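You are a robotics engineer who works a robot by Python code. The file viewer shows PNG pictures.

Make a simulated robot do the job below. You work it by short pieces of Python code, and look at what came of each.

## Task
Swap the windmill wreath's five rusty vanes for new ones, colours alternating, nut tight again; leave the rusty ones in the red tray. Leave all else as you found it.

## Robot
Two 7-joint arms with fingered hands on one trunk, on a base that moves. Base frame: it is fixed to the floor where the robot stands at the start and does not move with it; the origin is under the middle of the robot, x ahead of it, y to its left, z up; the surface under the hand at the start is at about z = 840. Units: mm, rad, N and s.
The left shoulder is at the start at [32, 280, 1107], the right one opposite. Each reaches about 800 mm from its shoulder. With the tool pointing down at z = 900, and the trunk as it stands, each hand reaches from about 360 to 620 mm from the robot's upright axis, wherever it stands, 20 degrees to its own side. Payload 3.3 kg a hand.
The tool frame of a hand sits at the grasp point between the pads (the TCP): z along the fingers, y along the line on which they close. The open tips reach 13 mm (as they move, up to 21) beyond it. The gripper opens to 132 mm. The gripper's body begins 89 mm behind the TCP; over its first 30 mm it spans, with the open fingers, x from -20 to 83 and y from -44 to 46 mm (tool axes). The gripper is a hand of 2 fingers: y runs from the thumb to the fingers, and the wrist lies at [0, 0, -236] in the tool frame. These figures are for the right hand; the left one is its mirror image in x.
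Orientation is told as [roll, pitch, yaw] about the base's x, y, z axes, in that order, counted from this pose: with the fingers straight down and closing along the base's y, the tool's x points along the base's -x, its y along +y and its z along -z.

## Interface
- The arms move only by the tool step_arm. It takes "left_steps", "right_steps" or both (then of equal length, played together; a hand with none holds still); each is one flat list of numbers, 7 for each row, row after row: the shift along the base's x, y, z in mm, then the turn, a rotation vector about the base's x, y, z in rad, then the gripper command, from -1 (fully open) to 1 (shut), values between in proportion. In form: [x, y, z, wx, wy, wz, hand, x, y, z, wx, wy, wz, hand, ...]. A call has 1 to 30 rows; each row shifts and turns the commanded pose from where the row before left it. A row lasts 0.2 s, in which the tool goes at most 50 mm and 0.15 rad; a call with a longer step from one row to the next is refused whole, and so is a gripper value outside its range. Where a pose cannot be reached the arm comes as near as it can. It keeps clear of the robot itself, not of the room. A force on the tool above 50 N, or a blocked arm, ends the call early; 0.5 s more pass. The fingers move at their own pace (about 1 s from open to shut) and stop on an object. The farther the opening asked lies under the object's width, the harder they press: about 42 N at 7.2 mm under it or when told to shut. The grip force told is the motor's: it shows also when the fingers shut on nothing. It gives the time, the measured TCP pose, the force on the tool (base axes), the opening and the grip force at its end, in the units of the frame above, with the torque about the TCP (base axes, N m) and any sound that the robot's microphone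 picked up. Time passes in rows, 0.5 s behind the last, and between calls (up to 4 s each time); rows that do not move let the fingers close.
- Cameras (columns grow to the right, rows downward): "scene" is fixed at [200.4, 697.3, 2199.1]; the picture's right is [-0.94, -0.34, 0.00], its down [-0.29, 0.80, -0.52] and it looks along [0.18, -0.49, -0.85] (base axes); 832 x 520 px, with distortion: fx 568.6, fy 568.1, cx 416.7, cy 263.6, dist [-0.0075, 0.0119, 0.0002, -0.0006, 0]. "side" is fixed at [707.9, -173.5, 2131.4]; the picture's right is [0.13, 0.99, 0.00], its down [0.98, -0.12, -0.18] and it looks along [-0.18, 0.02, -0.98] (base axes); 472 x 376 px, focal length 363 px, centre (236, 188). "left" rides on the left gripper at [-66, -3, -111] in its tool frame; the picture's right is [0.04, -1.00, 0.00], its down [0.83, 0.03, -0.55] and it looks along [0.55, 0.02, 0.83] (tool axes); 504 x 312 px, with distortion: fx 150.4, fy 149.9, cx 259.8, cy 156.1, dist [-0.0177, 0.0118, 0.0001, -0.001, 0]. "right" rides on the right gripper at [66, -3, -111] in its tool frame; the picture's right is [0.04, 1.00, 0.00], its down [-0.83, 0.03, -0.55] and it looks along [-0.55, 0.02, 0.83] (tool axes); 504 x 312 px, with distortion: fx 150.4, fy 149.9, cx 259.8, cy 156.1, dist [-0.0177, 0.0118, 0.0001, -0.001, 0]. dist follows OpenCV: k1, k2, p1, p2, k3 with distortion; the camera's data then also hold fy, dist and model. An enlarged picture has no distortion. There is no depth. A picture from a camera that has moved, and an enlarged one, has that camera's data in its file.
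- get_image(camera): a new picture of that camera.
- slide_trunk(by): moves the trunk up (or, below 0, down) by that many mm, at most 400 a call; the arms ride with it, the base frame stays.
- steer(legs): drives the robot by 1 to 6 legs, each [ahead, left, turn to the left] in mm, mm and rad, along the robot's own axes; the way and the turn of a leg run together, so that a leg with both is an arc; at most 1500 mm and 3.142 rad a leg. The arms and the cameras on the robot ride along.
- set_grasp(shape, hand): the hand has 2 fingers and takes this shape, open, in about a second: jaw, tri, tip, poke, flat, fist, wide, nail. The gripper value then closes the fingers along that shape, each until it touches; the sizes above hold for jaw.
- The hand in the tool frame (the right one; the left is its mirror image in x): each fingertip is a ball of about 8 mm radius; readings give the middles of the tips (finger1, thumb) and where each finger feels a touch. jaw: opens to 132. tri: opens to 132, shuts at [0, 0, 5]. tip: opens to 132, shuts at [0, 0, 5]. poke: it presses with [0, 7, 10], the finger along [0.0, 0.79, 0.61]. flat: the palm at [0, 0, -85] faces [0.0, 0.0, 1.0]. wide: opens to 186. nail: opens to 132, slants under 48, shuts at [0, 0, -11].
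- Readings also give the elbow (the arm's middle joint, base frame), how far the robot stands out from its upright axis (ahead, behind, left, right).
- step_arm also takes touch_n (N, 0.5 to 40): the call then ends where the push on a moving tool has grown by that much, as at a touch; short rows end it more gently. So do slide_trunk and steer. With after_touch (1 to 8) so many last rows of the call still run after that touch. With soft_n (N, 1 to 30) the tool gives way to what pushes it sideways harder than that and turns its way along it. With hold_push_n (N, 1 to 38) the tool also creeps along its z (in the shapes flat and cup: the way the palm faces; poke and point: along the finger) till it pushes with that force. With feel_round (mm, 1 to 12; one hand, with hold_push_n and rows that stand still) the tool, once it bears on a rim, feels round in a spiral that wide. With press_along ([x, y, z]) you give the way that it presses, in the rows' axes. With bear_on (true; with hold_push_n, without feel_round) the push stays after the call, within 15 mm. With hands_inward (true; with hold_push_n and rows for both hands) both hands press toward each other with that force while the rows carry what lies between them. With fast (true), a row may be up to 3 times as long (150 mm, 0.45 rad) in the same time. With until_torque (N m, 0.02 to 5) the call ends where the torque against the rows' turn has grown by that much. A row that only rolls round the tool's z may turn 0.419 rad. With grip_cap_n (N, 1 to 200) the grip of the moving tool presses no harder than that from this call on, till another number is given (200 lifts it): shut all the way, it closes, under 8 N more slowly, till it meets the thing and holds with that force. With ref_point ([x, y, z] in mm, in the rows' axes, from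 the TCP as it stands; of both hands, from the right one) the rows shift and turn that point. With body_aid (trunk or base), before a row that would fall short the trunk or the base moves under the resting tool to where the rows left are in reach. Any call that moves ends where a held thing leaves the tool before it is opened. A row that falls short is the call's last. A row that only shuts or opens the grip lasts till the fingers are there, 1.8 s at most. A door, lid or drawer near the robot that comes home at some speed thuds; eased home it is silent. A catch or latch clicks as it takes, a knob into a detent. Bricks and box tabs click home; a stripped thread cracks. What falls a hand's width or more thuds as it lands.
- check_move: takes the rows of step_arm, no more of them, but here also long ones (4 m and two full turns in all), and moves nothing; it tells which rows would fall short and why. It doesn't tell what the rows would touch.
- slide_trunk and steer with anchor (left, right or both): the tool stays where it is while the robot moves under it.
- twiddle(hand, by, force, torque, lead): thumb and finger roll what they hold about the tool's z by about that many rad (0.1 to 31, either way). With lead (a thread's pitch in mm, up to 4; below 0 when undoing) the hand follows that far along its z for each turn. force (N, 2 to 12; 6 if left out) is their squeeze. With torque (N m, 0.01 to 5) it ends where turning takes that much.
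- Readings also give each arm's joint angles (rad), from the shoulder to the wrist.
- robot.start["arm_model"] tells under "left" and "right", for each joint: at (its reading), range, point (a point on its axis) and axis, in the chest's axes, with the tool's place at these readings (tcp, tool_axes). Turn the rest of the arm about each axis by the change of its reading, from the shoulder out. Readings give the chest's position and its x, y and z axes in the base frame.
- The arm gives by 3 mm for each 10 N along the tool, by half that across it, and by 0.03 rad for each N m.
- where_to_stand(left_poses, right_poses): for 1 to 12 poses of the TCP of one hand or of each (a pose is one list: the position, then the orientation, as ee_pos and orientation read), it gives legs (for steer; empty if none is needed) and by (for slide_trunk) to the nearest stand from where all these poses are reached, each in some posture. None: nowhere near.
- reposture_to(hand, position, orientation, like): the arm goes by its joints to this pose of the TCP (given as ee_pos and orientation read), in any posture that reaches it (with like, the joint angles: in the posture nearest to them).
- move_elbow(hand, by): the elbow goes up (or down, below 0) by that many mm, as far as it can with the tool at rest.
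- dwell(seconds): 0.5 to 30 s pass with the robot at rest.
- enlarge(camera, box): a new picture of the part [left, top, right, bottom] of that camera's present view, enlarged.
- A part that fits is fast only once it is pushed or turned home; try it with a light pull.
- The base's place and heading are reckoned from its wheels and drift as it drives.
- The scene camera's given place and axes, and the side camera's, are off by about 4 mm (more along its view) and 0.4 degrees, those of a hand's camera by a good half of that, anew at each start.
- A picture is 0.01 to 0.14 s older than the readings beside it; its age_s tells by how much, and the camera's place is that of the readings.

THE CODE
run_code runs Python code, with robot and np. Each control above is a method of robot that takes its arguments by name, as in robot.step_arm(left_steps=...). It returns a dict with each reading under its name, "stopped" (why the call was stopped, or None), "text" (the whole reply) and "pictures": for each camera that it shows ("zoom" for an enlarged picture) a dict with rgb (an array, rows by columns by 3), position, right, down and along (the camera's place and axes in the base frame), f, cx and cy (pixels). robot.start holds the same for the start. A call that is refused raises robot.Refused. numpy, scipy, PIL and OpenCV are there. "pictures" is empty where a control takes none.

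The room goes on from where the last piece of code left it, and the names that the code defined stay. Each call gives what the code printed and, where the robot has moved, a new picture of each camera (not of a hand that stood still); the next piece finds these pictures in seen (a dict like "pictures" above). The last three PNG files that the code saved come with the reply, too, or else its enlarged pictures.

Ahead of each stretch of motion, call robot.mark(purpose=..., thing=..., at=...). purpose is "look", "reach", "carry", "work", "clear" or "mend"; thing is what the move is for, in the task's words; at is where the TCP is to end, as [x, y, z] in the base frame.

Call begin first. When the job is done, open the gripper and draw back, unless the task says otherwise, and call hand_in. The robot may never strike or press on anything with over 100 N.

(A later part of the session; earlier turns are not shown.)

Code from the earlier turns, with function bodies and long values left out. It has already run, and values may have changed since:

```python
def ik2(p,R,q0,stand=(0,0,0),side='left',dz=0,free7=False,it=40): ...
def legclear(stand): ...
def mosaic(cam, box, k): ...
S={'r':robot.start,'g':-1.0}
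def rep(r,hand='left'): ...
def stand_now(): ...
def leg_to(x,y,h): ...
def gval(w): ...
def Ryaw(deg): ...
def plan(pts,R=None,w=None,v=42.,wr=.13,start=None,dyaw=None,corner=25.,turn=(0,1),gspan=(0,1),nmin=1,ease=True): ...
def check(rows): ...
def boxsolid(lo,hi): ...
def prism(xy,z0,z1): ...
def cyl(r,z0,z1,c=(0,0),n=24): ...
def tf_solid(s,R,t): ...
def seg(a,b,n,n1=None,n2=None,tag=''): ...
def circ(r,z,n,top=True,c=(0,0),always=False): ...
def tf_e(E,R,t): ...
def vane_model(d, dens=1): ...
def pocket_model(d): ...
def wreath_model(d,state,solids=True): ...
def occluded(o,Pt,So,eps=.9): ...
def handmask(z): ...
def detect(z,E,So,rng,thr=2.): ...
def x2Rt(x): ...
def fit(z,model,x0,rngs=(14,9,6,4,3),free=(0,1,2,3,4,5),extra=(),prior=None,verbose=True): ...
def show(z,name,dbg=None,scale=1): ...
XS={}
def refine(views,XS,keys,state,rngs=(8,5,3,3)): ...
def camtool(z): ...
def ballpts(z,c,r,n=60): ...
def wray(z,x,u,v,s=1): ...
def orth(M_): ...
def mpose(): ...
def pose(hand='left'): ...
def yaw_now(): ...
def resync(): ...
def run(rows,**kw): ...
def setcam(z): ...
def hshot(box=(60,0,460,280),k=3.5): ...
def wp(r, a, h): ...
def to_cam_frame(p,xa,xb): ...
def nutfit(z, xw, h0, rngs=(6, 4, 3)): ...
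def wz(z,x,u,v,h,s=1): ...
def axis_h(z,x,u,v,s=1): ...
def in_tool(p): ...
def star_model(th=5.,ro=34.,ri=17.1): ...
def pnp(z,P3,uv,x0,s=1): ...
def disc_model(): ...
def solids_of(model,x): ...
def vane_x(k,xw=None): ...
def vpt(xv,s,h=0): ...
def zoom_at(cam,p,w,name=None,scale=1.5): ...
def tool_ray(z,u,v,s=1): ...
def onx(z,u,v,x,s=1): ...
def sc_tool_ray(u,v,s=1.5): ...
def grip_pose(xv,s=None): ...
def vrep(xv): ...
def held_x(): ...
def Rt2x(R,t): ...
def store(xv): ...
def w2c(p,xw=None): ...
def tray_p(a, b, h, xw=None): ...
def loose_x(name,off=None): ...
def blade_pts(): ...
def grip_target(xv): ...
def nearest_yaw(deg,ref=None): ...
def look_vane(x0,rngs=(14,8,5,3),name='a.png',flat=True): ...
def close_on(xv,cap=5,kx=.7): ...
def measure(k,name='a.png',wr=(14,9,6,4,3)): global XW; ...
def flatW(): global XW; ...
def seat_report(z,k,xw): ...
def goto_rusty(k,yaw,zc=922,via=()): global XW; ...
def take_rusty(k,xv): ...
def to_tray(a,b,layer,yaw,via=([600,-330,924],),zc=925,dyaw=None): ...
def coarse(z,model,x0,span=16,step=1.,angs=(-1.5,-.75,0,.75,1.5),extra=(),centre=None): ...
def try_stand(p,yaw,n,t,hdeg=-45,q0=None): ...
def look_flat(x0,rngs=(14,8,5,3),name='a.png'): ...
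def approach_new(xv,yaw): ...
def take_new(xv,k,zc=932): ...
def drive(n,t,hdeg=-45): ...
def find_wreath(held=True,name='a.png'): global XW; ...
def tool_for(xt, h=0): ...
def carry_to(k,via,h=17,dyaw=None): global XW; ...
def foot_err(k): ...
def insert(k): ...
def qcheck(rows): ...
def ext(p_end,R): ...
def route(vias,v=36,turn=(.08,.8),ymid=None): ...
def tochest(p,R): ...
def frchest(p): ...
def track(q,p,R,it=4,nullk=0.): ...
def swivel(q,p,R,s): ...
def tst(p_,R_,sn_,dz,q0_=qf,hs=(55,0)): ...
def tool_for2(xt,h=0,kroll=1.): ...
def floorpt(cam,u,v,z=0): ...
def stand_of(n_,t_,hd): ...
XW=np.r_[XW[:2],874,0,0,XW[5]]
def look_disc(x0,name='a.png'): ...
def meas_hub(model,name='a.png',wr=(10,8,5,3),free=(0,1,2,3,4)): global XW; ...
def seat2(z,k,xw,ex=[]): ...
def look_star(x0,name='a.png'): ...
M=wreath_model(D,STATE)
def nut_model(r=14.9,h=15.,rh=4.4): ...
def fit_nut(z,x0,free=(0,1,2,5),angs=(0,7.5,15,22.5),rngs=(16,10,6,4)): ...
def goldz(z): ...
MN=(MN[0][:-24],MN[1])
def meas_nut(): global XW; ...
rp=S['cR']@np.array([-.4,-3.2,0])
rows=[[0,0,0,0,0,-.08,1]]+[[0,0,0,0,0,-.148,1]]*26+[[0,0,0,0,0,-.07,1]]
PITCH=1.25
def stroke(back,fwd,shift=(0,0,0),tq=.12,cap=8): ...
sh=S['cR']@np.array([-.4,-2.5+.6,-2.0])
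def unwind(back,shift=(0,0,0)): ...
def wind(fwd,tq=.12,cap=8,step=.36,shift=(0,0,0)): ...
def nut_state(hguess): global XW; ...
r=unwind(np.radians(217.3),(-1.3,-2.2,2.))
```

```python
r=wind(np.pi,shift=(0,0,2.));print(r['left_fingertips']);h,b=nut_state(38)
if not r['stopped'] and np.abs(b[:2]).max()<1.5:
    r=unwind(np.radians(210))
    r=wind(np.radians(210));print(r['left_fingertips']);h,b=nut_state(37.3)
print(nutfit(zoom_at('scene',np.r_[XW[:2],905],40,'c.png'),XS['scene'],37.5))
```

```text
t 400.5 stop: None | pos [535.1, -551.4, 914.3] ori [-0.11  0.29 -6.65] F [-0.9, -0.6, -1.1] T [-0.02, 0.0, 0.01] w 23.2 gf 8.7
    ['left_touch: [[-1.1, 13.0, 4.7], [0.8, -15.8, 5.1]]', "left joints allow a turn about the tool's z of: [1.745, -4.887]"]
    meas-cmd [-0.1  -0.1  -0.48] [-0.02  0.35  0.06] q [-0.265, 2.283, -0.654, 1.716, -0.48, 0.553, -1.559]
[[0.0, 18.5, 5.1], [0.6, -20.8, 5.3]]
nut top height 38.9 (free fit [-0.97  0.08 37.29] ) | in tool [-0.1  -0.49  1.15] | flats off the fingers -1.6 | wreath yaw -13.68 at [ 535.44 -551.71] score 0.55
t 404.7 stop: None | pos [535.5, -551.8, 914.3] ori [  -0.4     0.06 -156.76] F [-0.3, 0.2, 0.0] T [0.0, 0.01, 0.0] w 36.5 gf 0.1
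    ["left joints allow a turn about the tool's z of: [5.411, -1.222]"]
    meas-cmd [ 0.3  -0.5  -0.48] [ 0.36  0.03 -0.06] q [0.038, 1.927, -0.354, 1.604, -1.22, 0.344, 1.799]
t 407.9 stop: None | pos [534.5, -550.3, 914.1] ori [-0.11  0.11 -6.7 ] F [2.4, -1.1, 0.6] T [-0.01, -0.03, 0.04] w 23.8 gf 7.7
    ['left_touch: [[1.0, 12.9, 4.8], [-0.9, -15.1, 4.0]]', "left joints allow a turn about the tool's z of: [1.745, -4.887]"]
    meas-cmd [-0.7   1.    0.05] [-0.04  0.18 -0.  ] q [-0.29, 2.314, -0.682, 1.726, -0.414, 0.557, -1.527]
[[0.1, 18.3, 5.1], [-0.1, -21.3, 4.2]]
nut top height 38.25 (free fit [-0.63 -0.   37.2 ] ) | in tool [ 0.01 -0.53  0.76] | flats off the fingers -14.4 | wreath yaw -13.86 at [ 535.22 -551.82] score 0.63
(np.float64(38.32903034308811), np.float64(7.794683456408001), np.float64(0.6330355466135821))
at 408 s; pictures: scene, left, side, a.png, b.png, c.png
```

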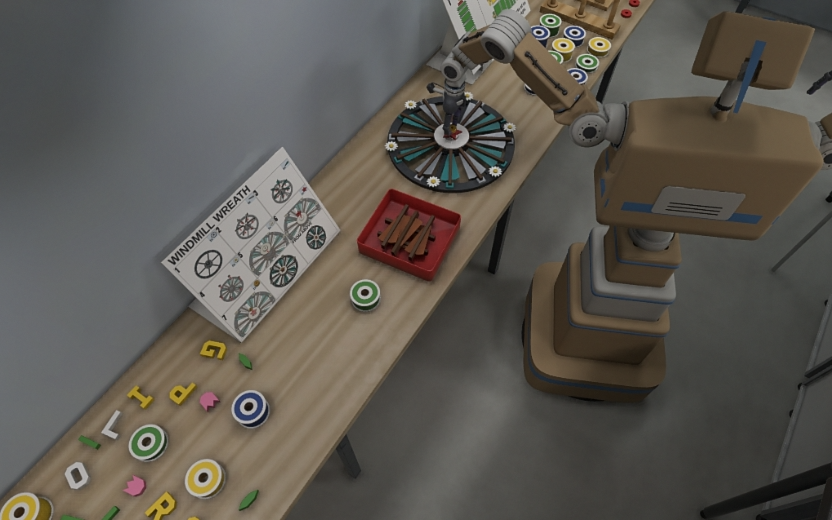

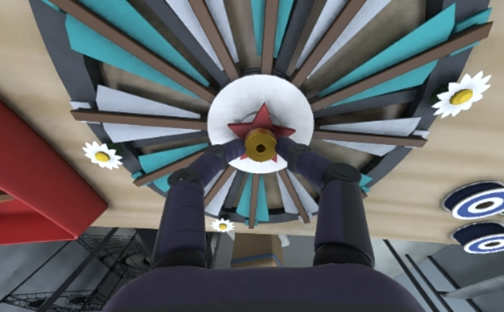

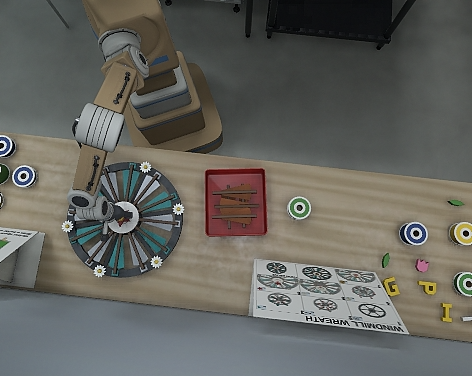

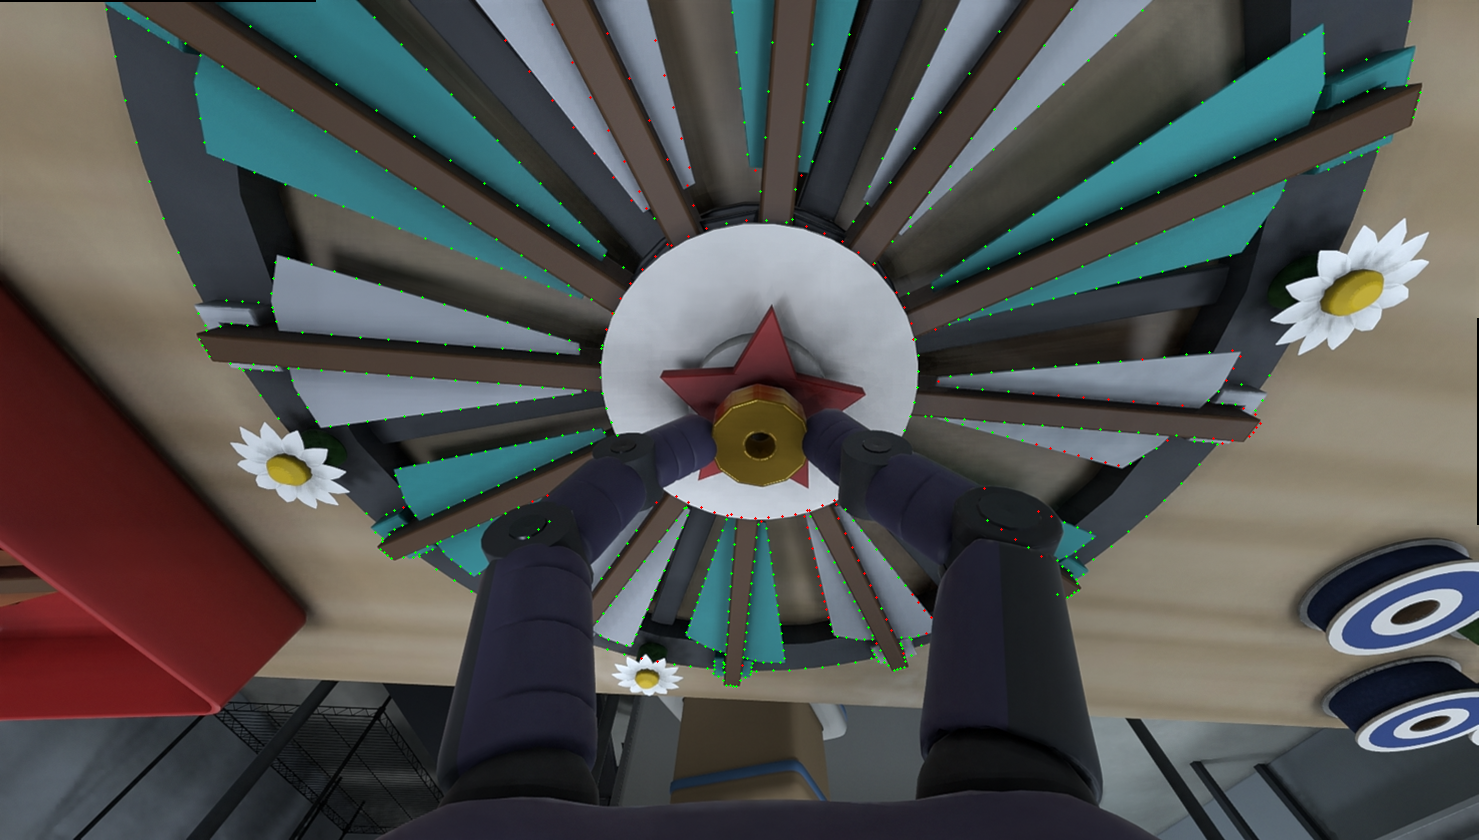

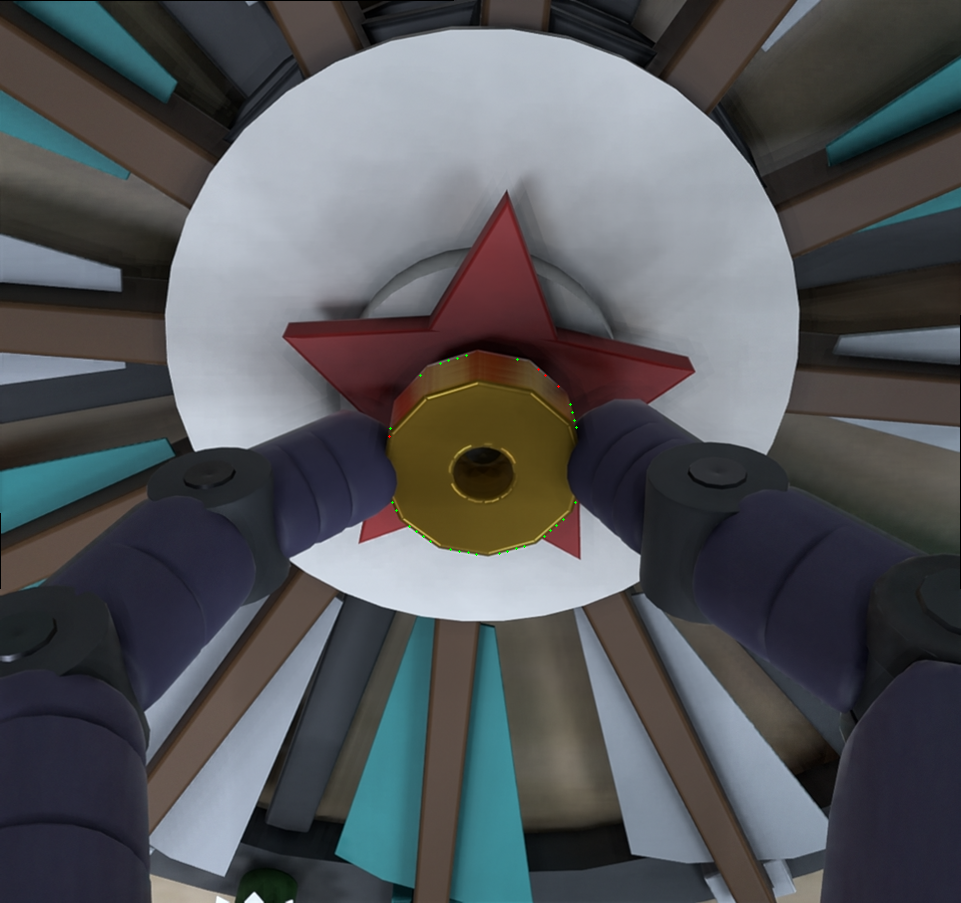

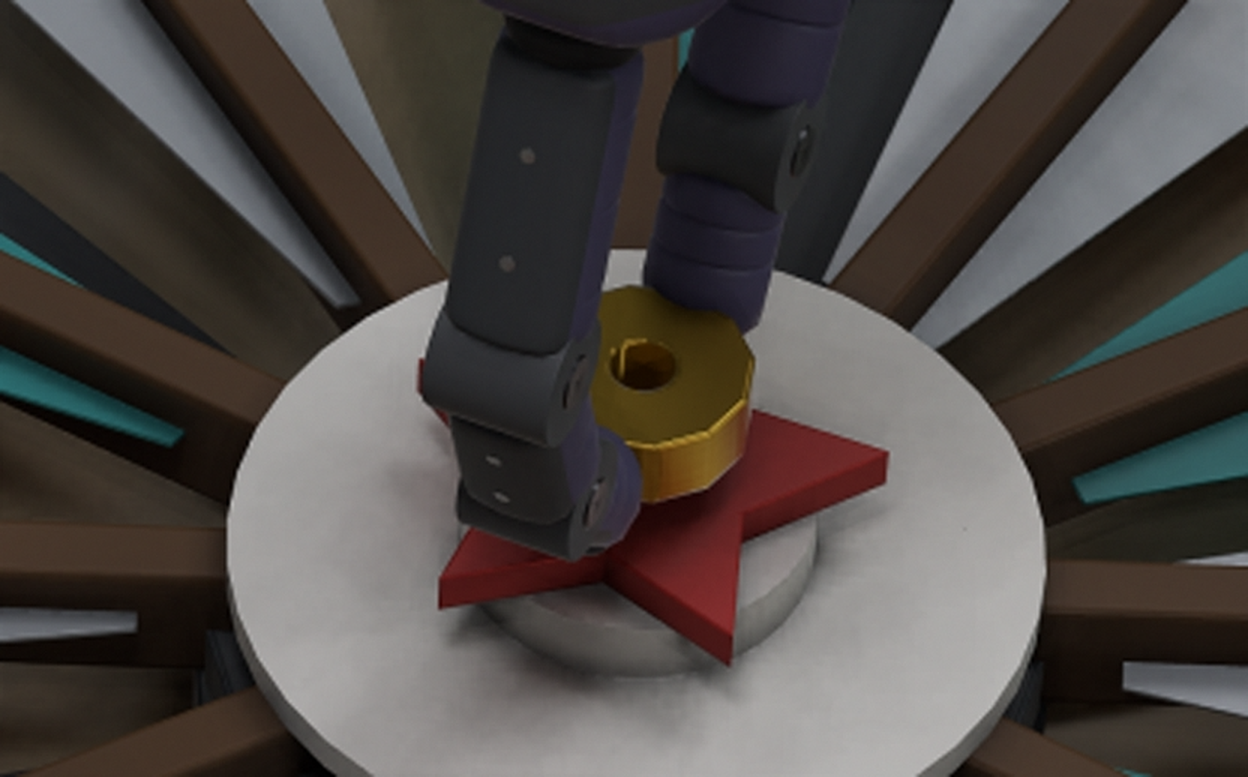

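```python
off=-14.4
for i in range(3):
    r=unwind(np.radians(210+(15 if i==0 else 0)))
    r=wind(np.radians(210+(15 if i==0 else 0)));h,b=nut_state(h-.73)
    if r['stopped'] or np.abs(b[:2]).max()>1.6 or not -.8<b[2]<2.6: break
print(nutfit(zoom_at('scene',np.r_[XW[:2],905],40,'c.png'),XS['scene'],h))
```

```text
t 411.4 stop: None | pos [534.8, -551.5, 913.3] ori [  -0.29    0.23 -141.75] F [0.7, 0.5, 0.3] T [0.01, 0.04, -0.02] w 37.3 gf 0.0
    ["left joints allow a turn about the tool's z of: [5.585, -1.047]"]
    meas-cmd [-0.4  -0.2  -0.75] [ 0.36 -0.08 -0.05] q [0.03, 1.927, -0.358, 1.607, -1.206, 0.342, 2.07]
t 415.0 stop: None | pos [534.3, -551.0, 913.0] ori [ 0.    0.29 -6.88] F [1.8, -0.5, -0.1] T [0.03, -0.03, 0.05] w 23.4 gf 7.2
    ['left_touch: [[0.1, 13.7, 5.9], [-0.5, -14.4, 5.0]]', "left joints allow a turn about the tool's z of: [1.745, -4.887]"]
    meas-cmd [-0.9   0.3  -0.26] [ 0.1   0.33 -0.17] q [-0.347, 2.354, -0.717, 1.726, -0.302, 0.574, -1.48]
nut top height 37.48 (free fit [-0.73  0.01 36.27] ) | in tool [0.11 0.1  0.52] | flats off the fingers 4.7 | wreath yaw -13.63 at [ 535.29 -551.22] score 0.66
t 418.5 stop: None | pos [535.0, -551.1, 912.0] ori [  -0.23    0.06 -156.53] F [0.2, 0.3, 0.0] T [-0.01, -0.04, 0.0] w 36.4 gf 0.1
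    ["left joints allow a turn about the tool's z of: [5.411, -1.222]"]
    meas-cmd [-0.2   0.2  -1.26] [ 0.2  -0.04  0.17] q [0.023, 1.948, -0.384, 1.616, -1.166, 0.361, 1.824]
t 422.3 stop: None | pos [535.1, -552.0, 912.5] ori [-0.17  0.34 -7.1 ] F [0.1, -2.6, 0.1] T [-0.04, -0.02, 0.06] w 21.4 gf 8.0
    ['left_touch: [[-0.6, 13.8, 5.9], [0.7, -15.6, 5.2]]', "left joints allow a turn about the tool's z of: [1.745, -4.887]"]
    meas-cmd [-0.1  -0.7  -0.04] [-0.07  0.41 -0.4 ] q [-0.344, 2.346, -0.716, 1.726, -0.309, 0.567, -1.489]
nut top height 36.78 (free fit [-0.72  0.02 35.58] ) | in tool [-0.26 -0.11  0.68] | flats off the fingers 2.4 | wreath yaw -13.43 at [ 535.64 -551.37] score 0.54
t 425.7 stop: None | pos [535.5, -552.3, 912.2] ori [  -0.11   -0.17 -156.59] F [-0.1, 0.0, 0.6] T [-0.02, 0.01, -0.02] w 38.7 gf 0.3
    ["left joints allow a turn about the tool's z of: [5.411, -1.222]"]
    meas-cmd [ 0.3  -1.   -0.34] [0.01 0.13 0.11] q [0.028, 1.939, -0.386, 1.616, -1.169, 0.353, 1.819]
t 429.5 stop: None | pos [534.8, -551.6, 912.0] ori [-0.06  0.17 -6.7 ] F [1.2, -0.1, 0.2] T [0.0, -0.02, 0.0] w 26.8 gf 8.1
    ['left_touch: [[1.8, 14.1, 4.7], [-0.2, -13.7, 3.6]]', "left joints allow a turn about the tool's z of: [1.745, -4.887]"]
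    meas-cmd [-0.4  -0.3   0.19] [ 0.03  0.23 -0.  ] q [-0.356, 2.349, -0.717, 1.726, -0.295, 0.564, -1.475]
nut top height 36.11 (free fit [-0.87  0.01 34.67] ) | in tool [ 0.37 -0.04  0.15] | flats off the fingers 14.8 | wreath yaw -13.81 at [ 534.94 -551.31] score 0.77
(np.float64(36.01920688251994), np.float64(22.9121618050716), np.float64(0.6757588050385162))
at 430 s; pictures: scene, left, side, a.png, b.png, c.png
```

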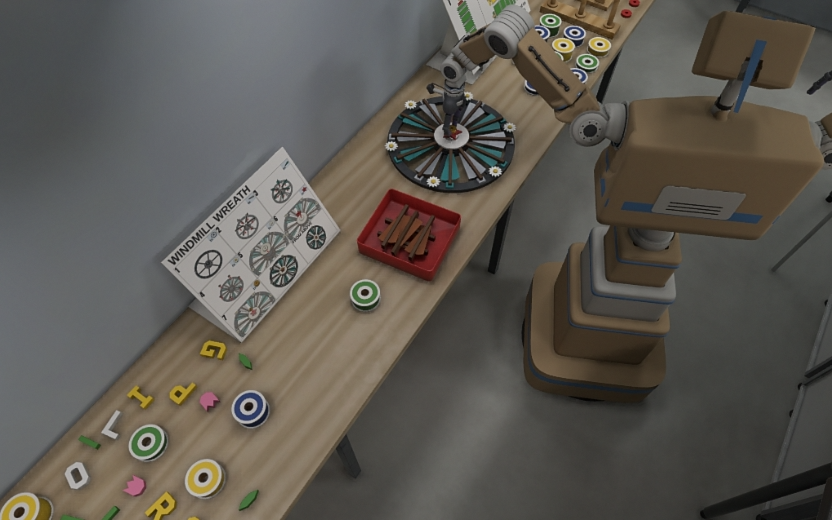

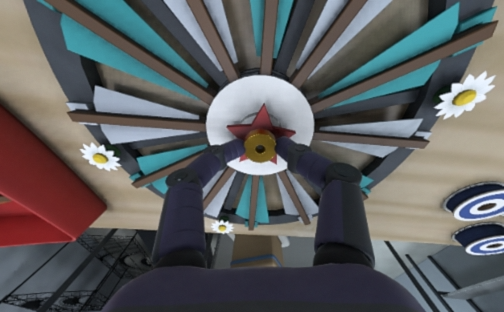

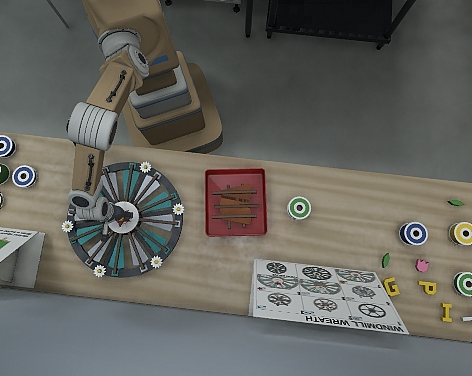

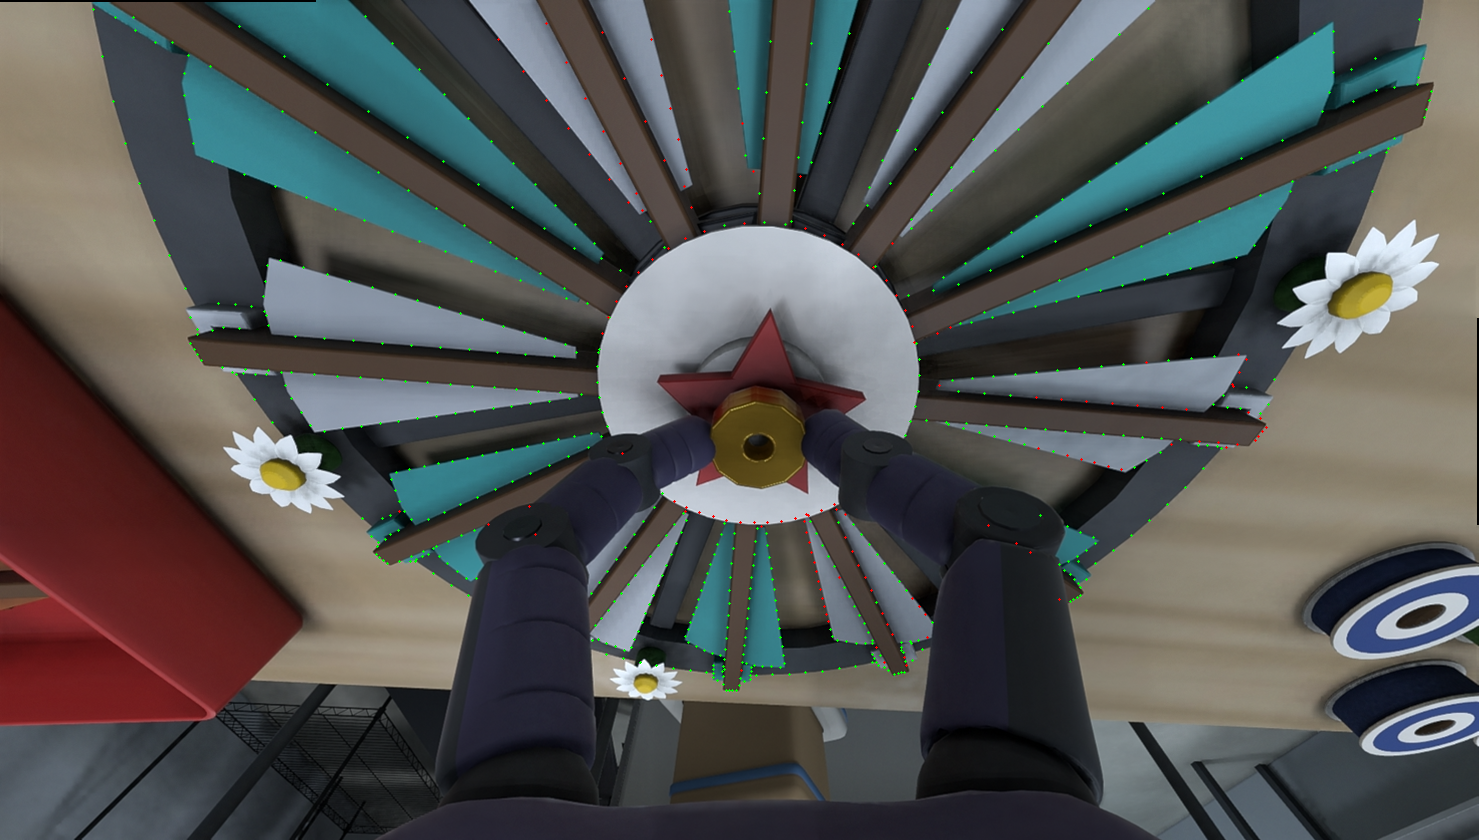

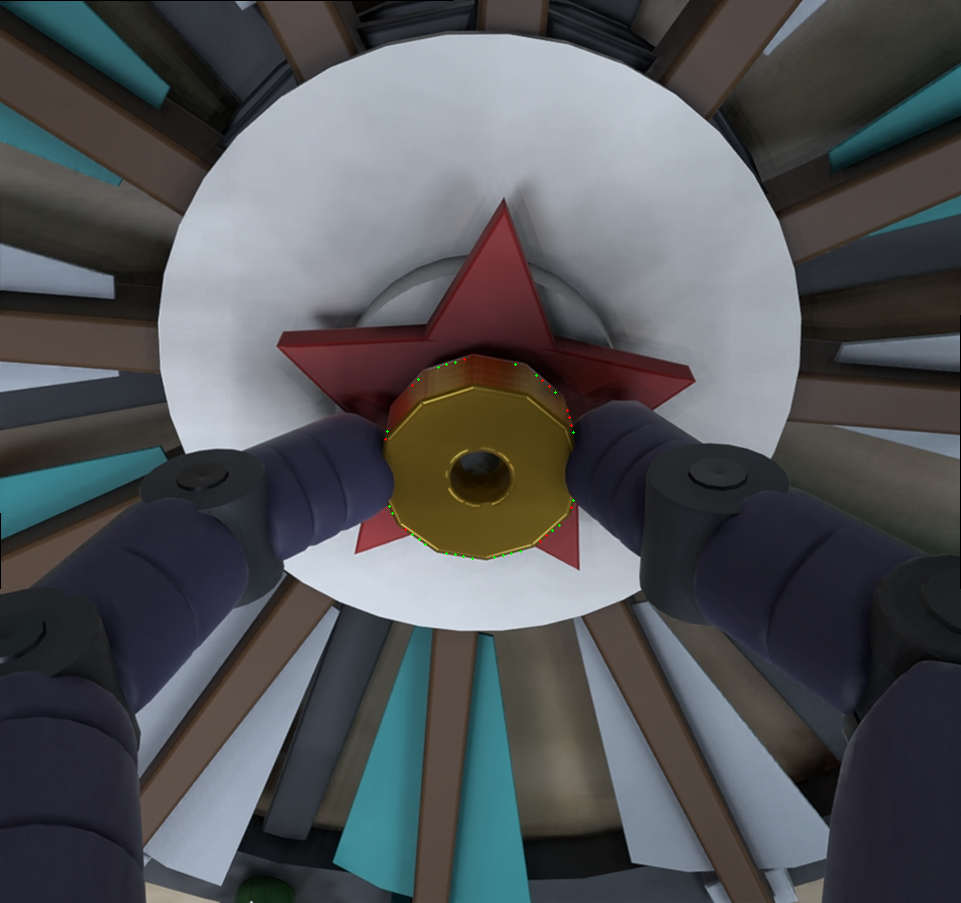

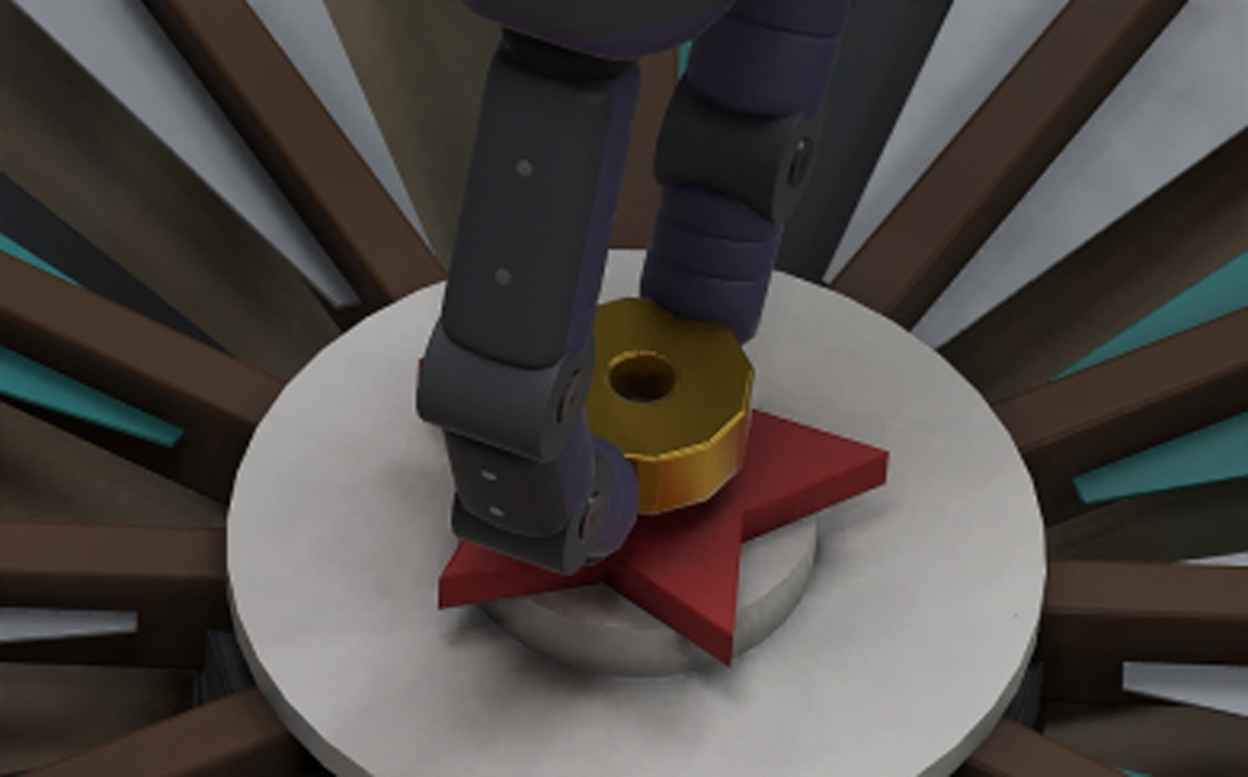

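```python
r=unwind(np.radians(225),(0,0,.5))
rows=[[0,0,0,0,0,0,1],[0,0,0,0,0,-.1,1],[0,0,-.04,0,0,-.25,1]]+[[0,0,-.04,0,0,-.36,1]]*6+[[0,0,0,0,0,-.25,1]]+[[0,0,0,0,0,-.14,1]]*8
print(np.degrees(np.sum(np.array(rows)[:,5])))
r=run(rows,until_torque=.12,grip_cap_n=12);h,b=nut_state(35.4)
print(nutfit(zoom_at('scene',np.r_[XW[:2],905],40,'c.png'),XS['scene'],h))
```

```text
t 433.5 stop: None | pos [534.4, -551.3, 912.5] ori [  -0.4     0.   -141.69] F [0.4, 0.4, -0.6] T [0.04, 0.03, 0.0] w 37.1 gf 0.0
    ["left joints allow a turn about the tool's z of: [5.76, -1.047]"]
    meas-cmd [-0.8   0.    0.19] [0.31 0.17 0.01] q [0.044, 1.92, -0.367, 1.609, -1.21, 0.337, 2.066]
-222.30762451075944
t 438.1 stop: None | pos [534.5, -551.5, 911.8] ori [-0.06  0.06 -4.18] F [2.3, -2.0, 0.5] T [-0.01, -0.02, 0.1] w 25.2 gf 11.8
    ['left_touch: [[-0.6, 13.9, 4.6], [0.3, -14.2, 3.9]]', "left joints allow a turn about the tool's z of: [1.745, -4.887]"]
    meas-cmd [-0.7  -0.2  -0.23] [ 0.01  0.11 -0.17] q [-0.337, 2.34, -0.707, 1.731, -0.328, 0.555, -1.445]
nut top height 35.34 (free fit [-0.59 -0.09 34.33] ) | in tool [ 0.02 -0.02  0.75] | flats off the fingers 7.0 | wreath yaw -13.43 at [ 535.15 -551.3 ] score 0.75
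(np.float64(35.25501328672465), np.float64(26.93311757476904), np.float64(0.622693623574787))
at 438 s; pictures: scene, side, a.png, b.png, c.png
```

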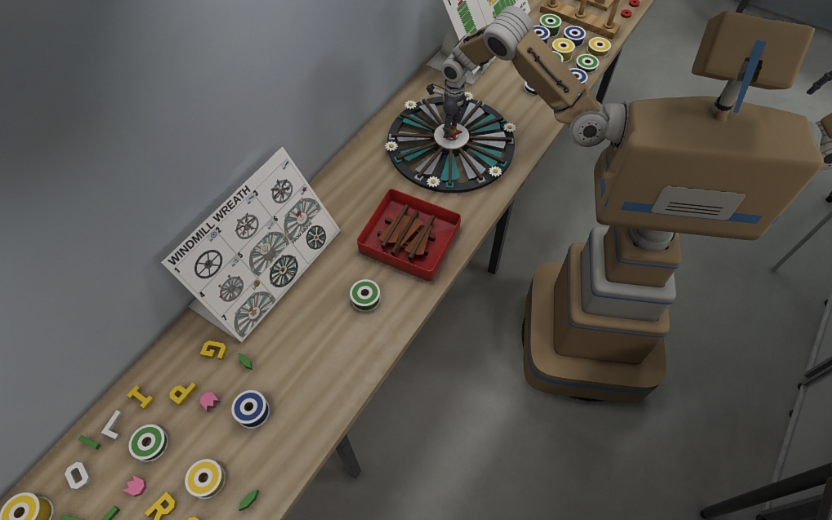

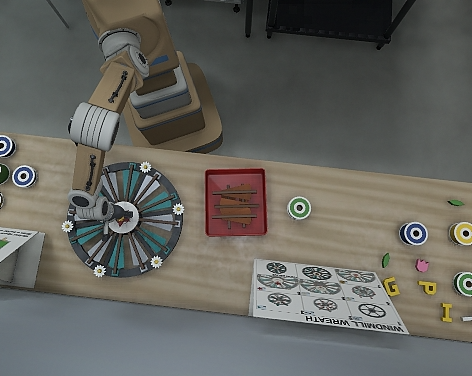

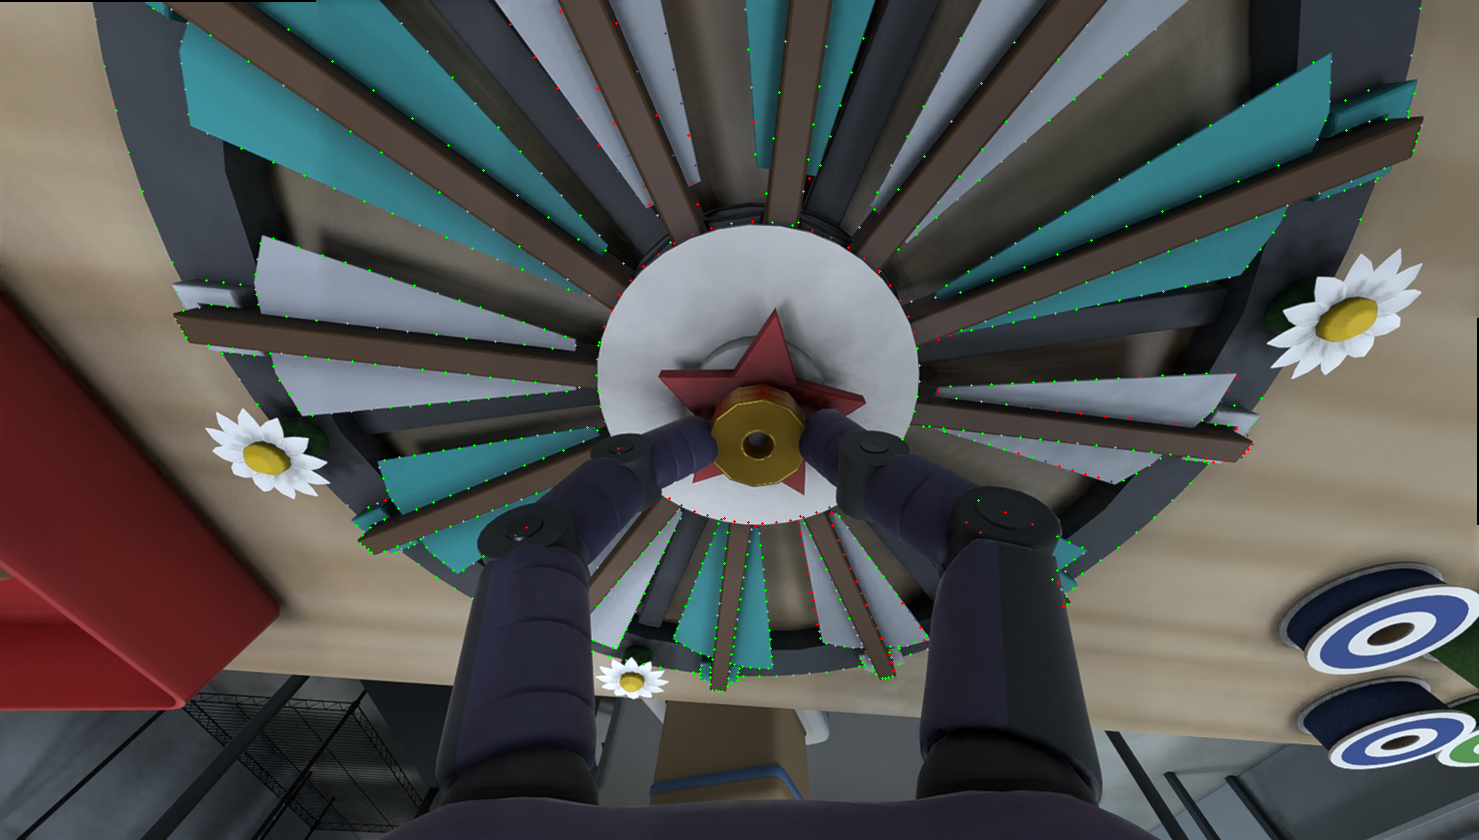

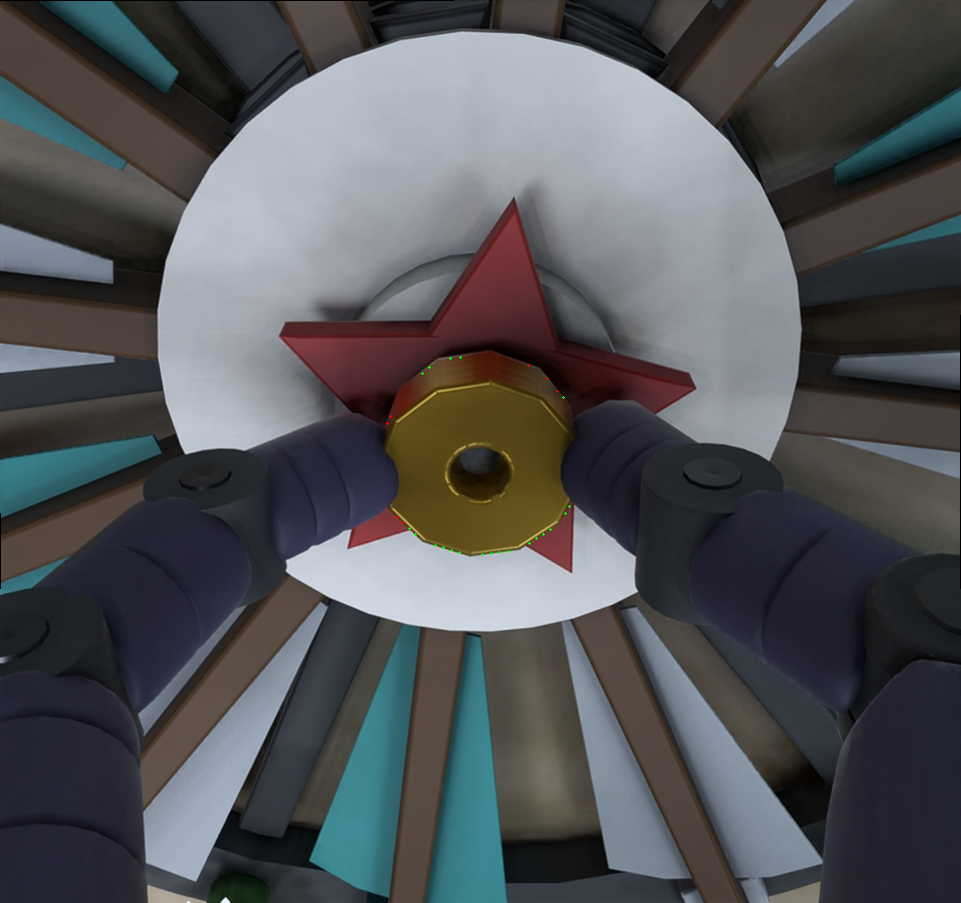

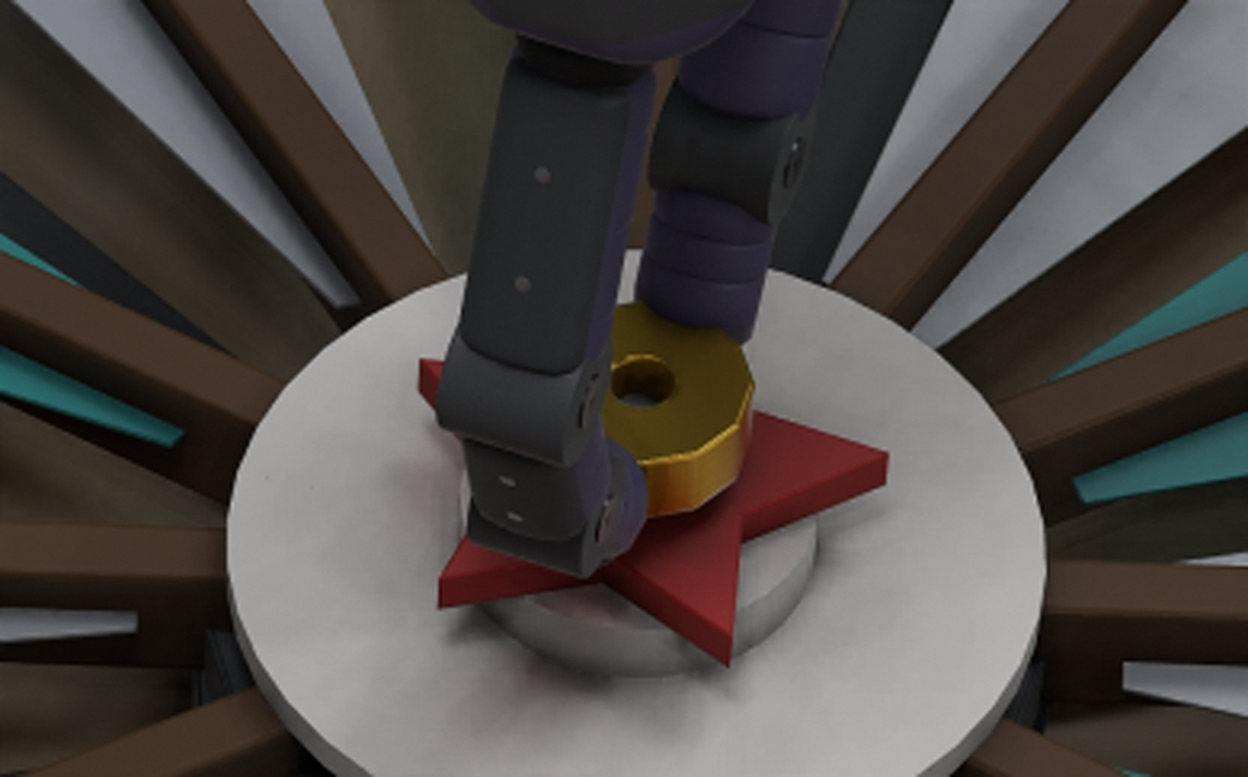

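```python
def nut_angle():
    zs_=zoom_at('scene',np.r_[XW[:2],880],150);xs_=fit(zs_,M,XS['scene'],rngs=(8,5,3),verbose=False)
    return np.degrees(xs_[5]).round(2),np.round(nutfit(zoom_at('scene',np.r_[XW[:2],905],40,'c.png'),XS['scene'],35.2),2)
r=run([[0,0,0,0,0,0,1]]+[[0,0,0,0,0,-.07,1]]*5+[[0,0,0,0,0,0,1]]*2,until_torque=.2,grip_cap_n=20);h,b=nut_state(35.2);print(nut_angle());print([l for l in r['text'].split('\n') if 'sound' in l or 'torque' in l])
```

```text
t 439.8 stop: None | pos [534.4, -551.6, 911.7] ori [ -0.17   0.11 -24.24] F [1.8, -3.5, 1.3] T [-0.01, -0.03, 0.1] w 23.7 gf 20.3
    ['left_mean force: [1.22, -2.71, -0.26]', 'left_touch: [[0.4, 13.4, 5.0], [0.4, -14.6, 3.7]]', "left joints allow a turn about the tool's z of: [1.396, -5.236]"]
    meas-cmd [-0.8  -0.3  -0.33] [-0.03  0.2  -0.17] q [-0.375, 2.372, -0.742, 1.733, -0.241, 0.565, -1.758]
nut top height 35.28 (free fit [-0.74  0.32 33.95] ) | in tool [-0.    0.18  0.69] | flats off the fingers 9.9 | wreath yaw -13.57 at [ 535.37 -551.06] score 0.64
(np.float64(-13.18), array([35.17, 13.69,  0.72]))
['left_torque: [-0.01, -0.03, 0.1]', 'right_torque: [-0.04, 0.0, 0.02]']
at 440 s; pictures: scene, left, side, a.png, b.png, c.png
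```

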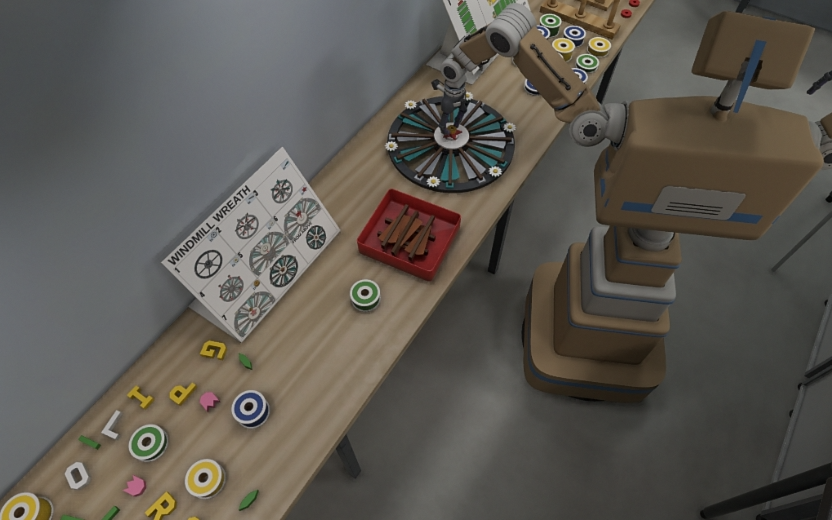

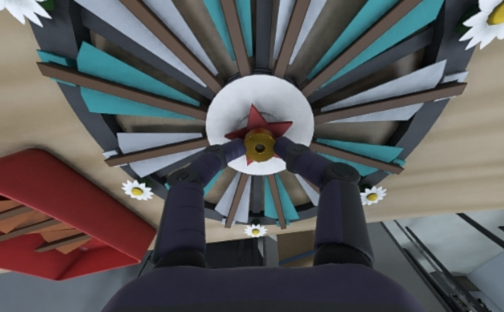

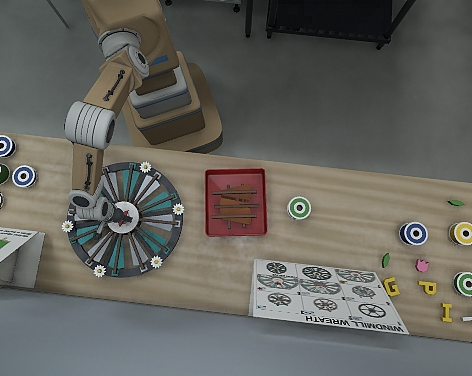

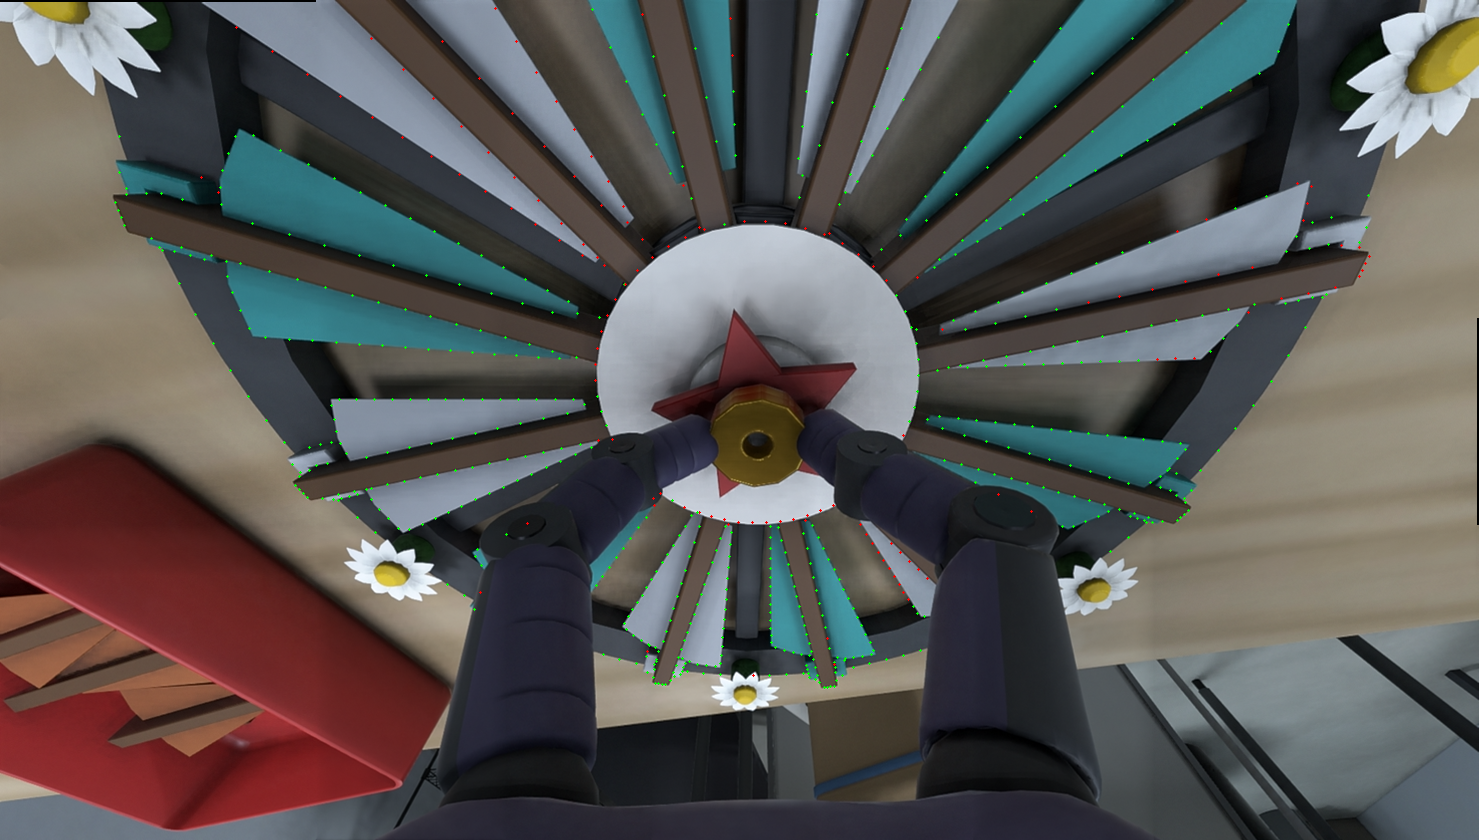

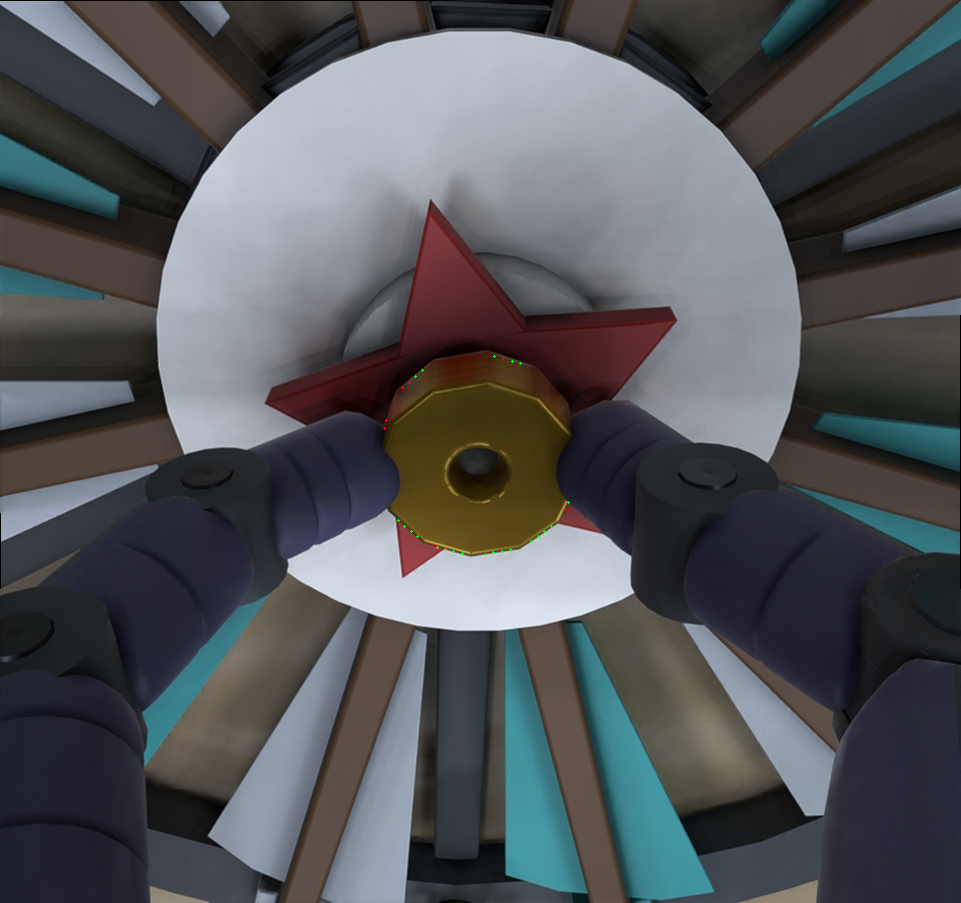

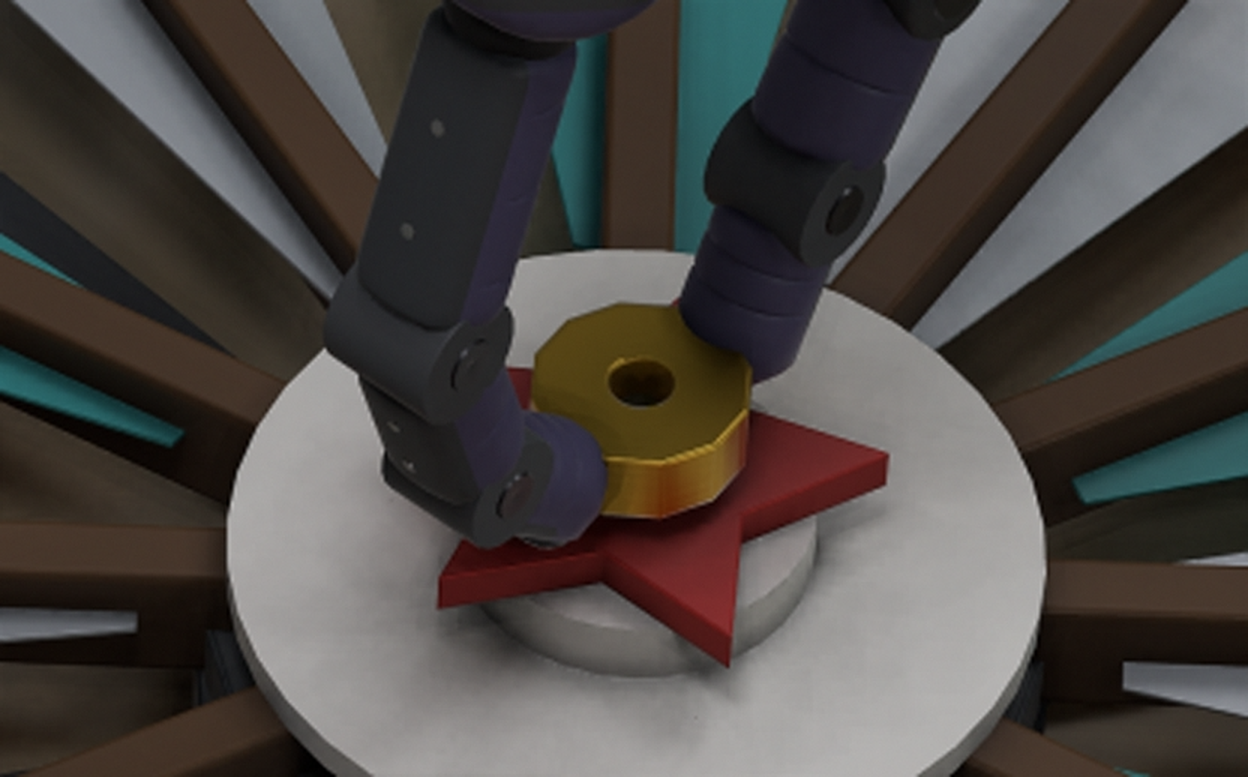

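```python
r=run([[0,0,0,0,0,-.07,1]]*5+[[0,0,0,0,0,0,1]]*2,until_torque=.2);h,b=nut_state(35.2);print(nut_angle());print([l for l in r['text'].split('\n') if 'sound' in l or 'left_torque' in l])
```

```text
t 441.3 stop: None | pos [534.4, -551.6, 912.1] ori [ -0.29   0.4  -44.  ] F [0.7, -3.0, 0.1] T [0.0, 0.0, 0.18] w 23.4 gf 19.8
    ['left_mean force: [0.9, -3.89, -0.36]', 'left_touch: [[-0.1, 13.9, 5.1], [-0.2, -13.3, 3.9]]', "left joints allow a turn about the tool's z of: [1.047, -5.585]"]
    meas-cmd [-0.8  -0.3   0.07] [0.15 0.49 0.12] q [-0.393, 2.386, -0.752, 1.728, -0.211, 0.579, -2.087]
nut top height 35.3 (free fit [-0.73  0.54 33.79] ) | in tool [-0.06  0.26  1.1 ] | flats off the fingers 10.2 | wreath yaw -13.85 at [ 535.66 -551.23] score 0.53
(np.float64(-13.18), array([35.25, 24.92,  0.68]))
['left_torque: [0.0, 0.0, 0.18]']
at 441 s; pictures: scene, left, side, a.png, b.png, c.png
```

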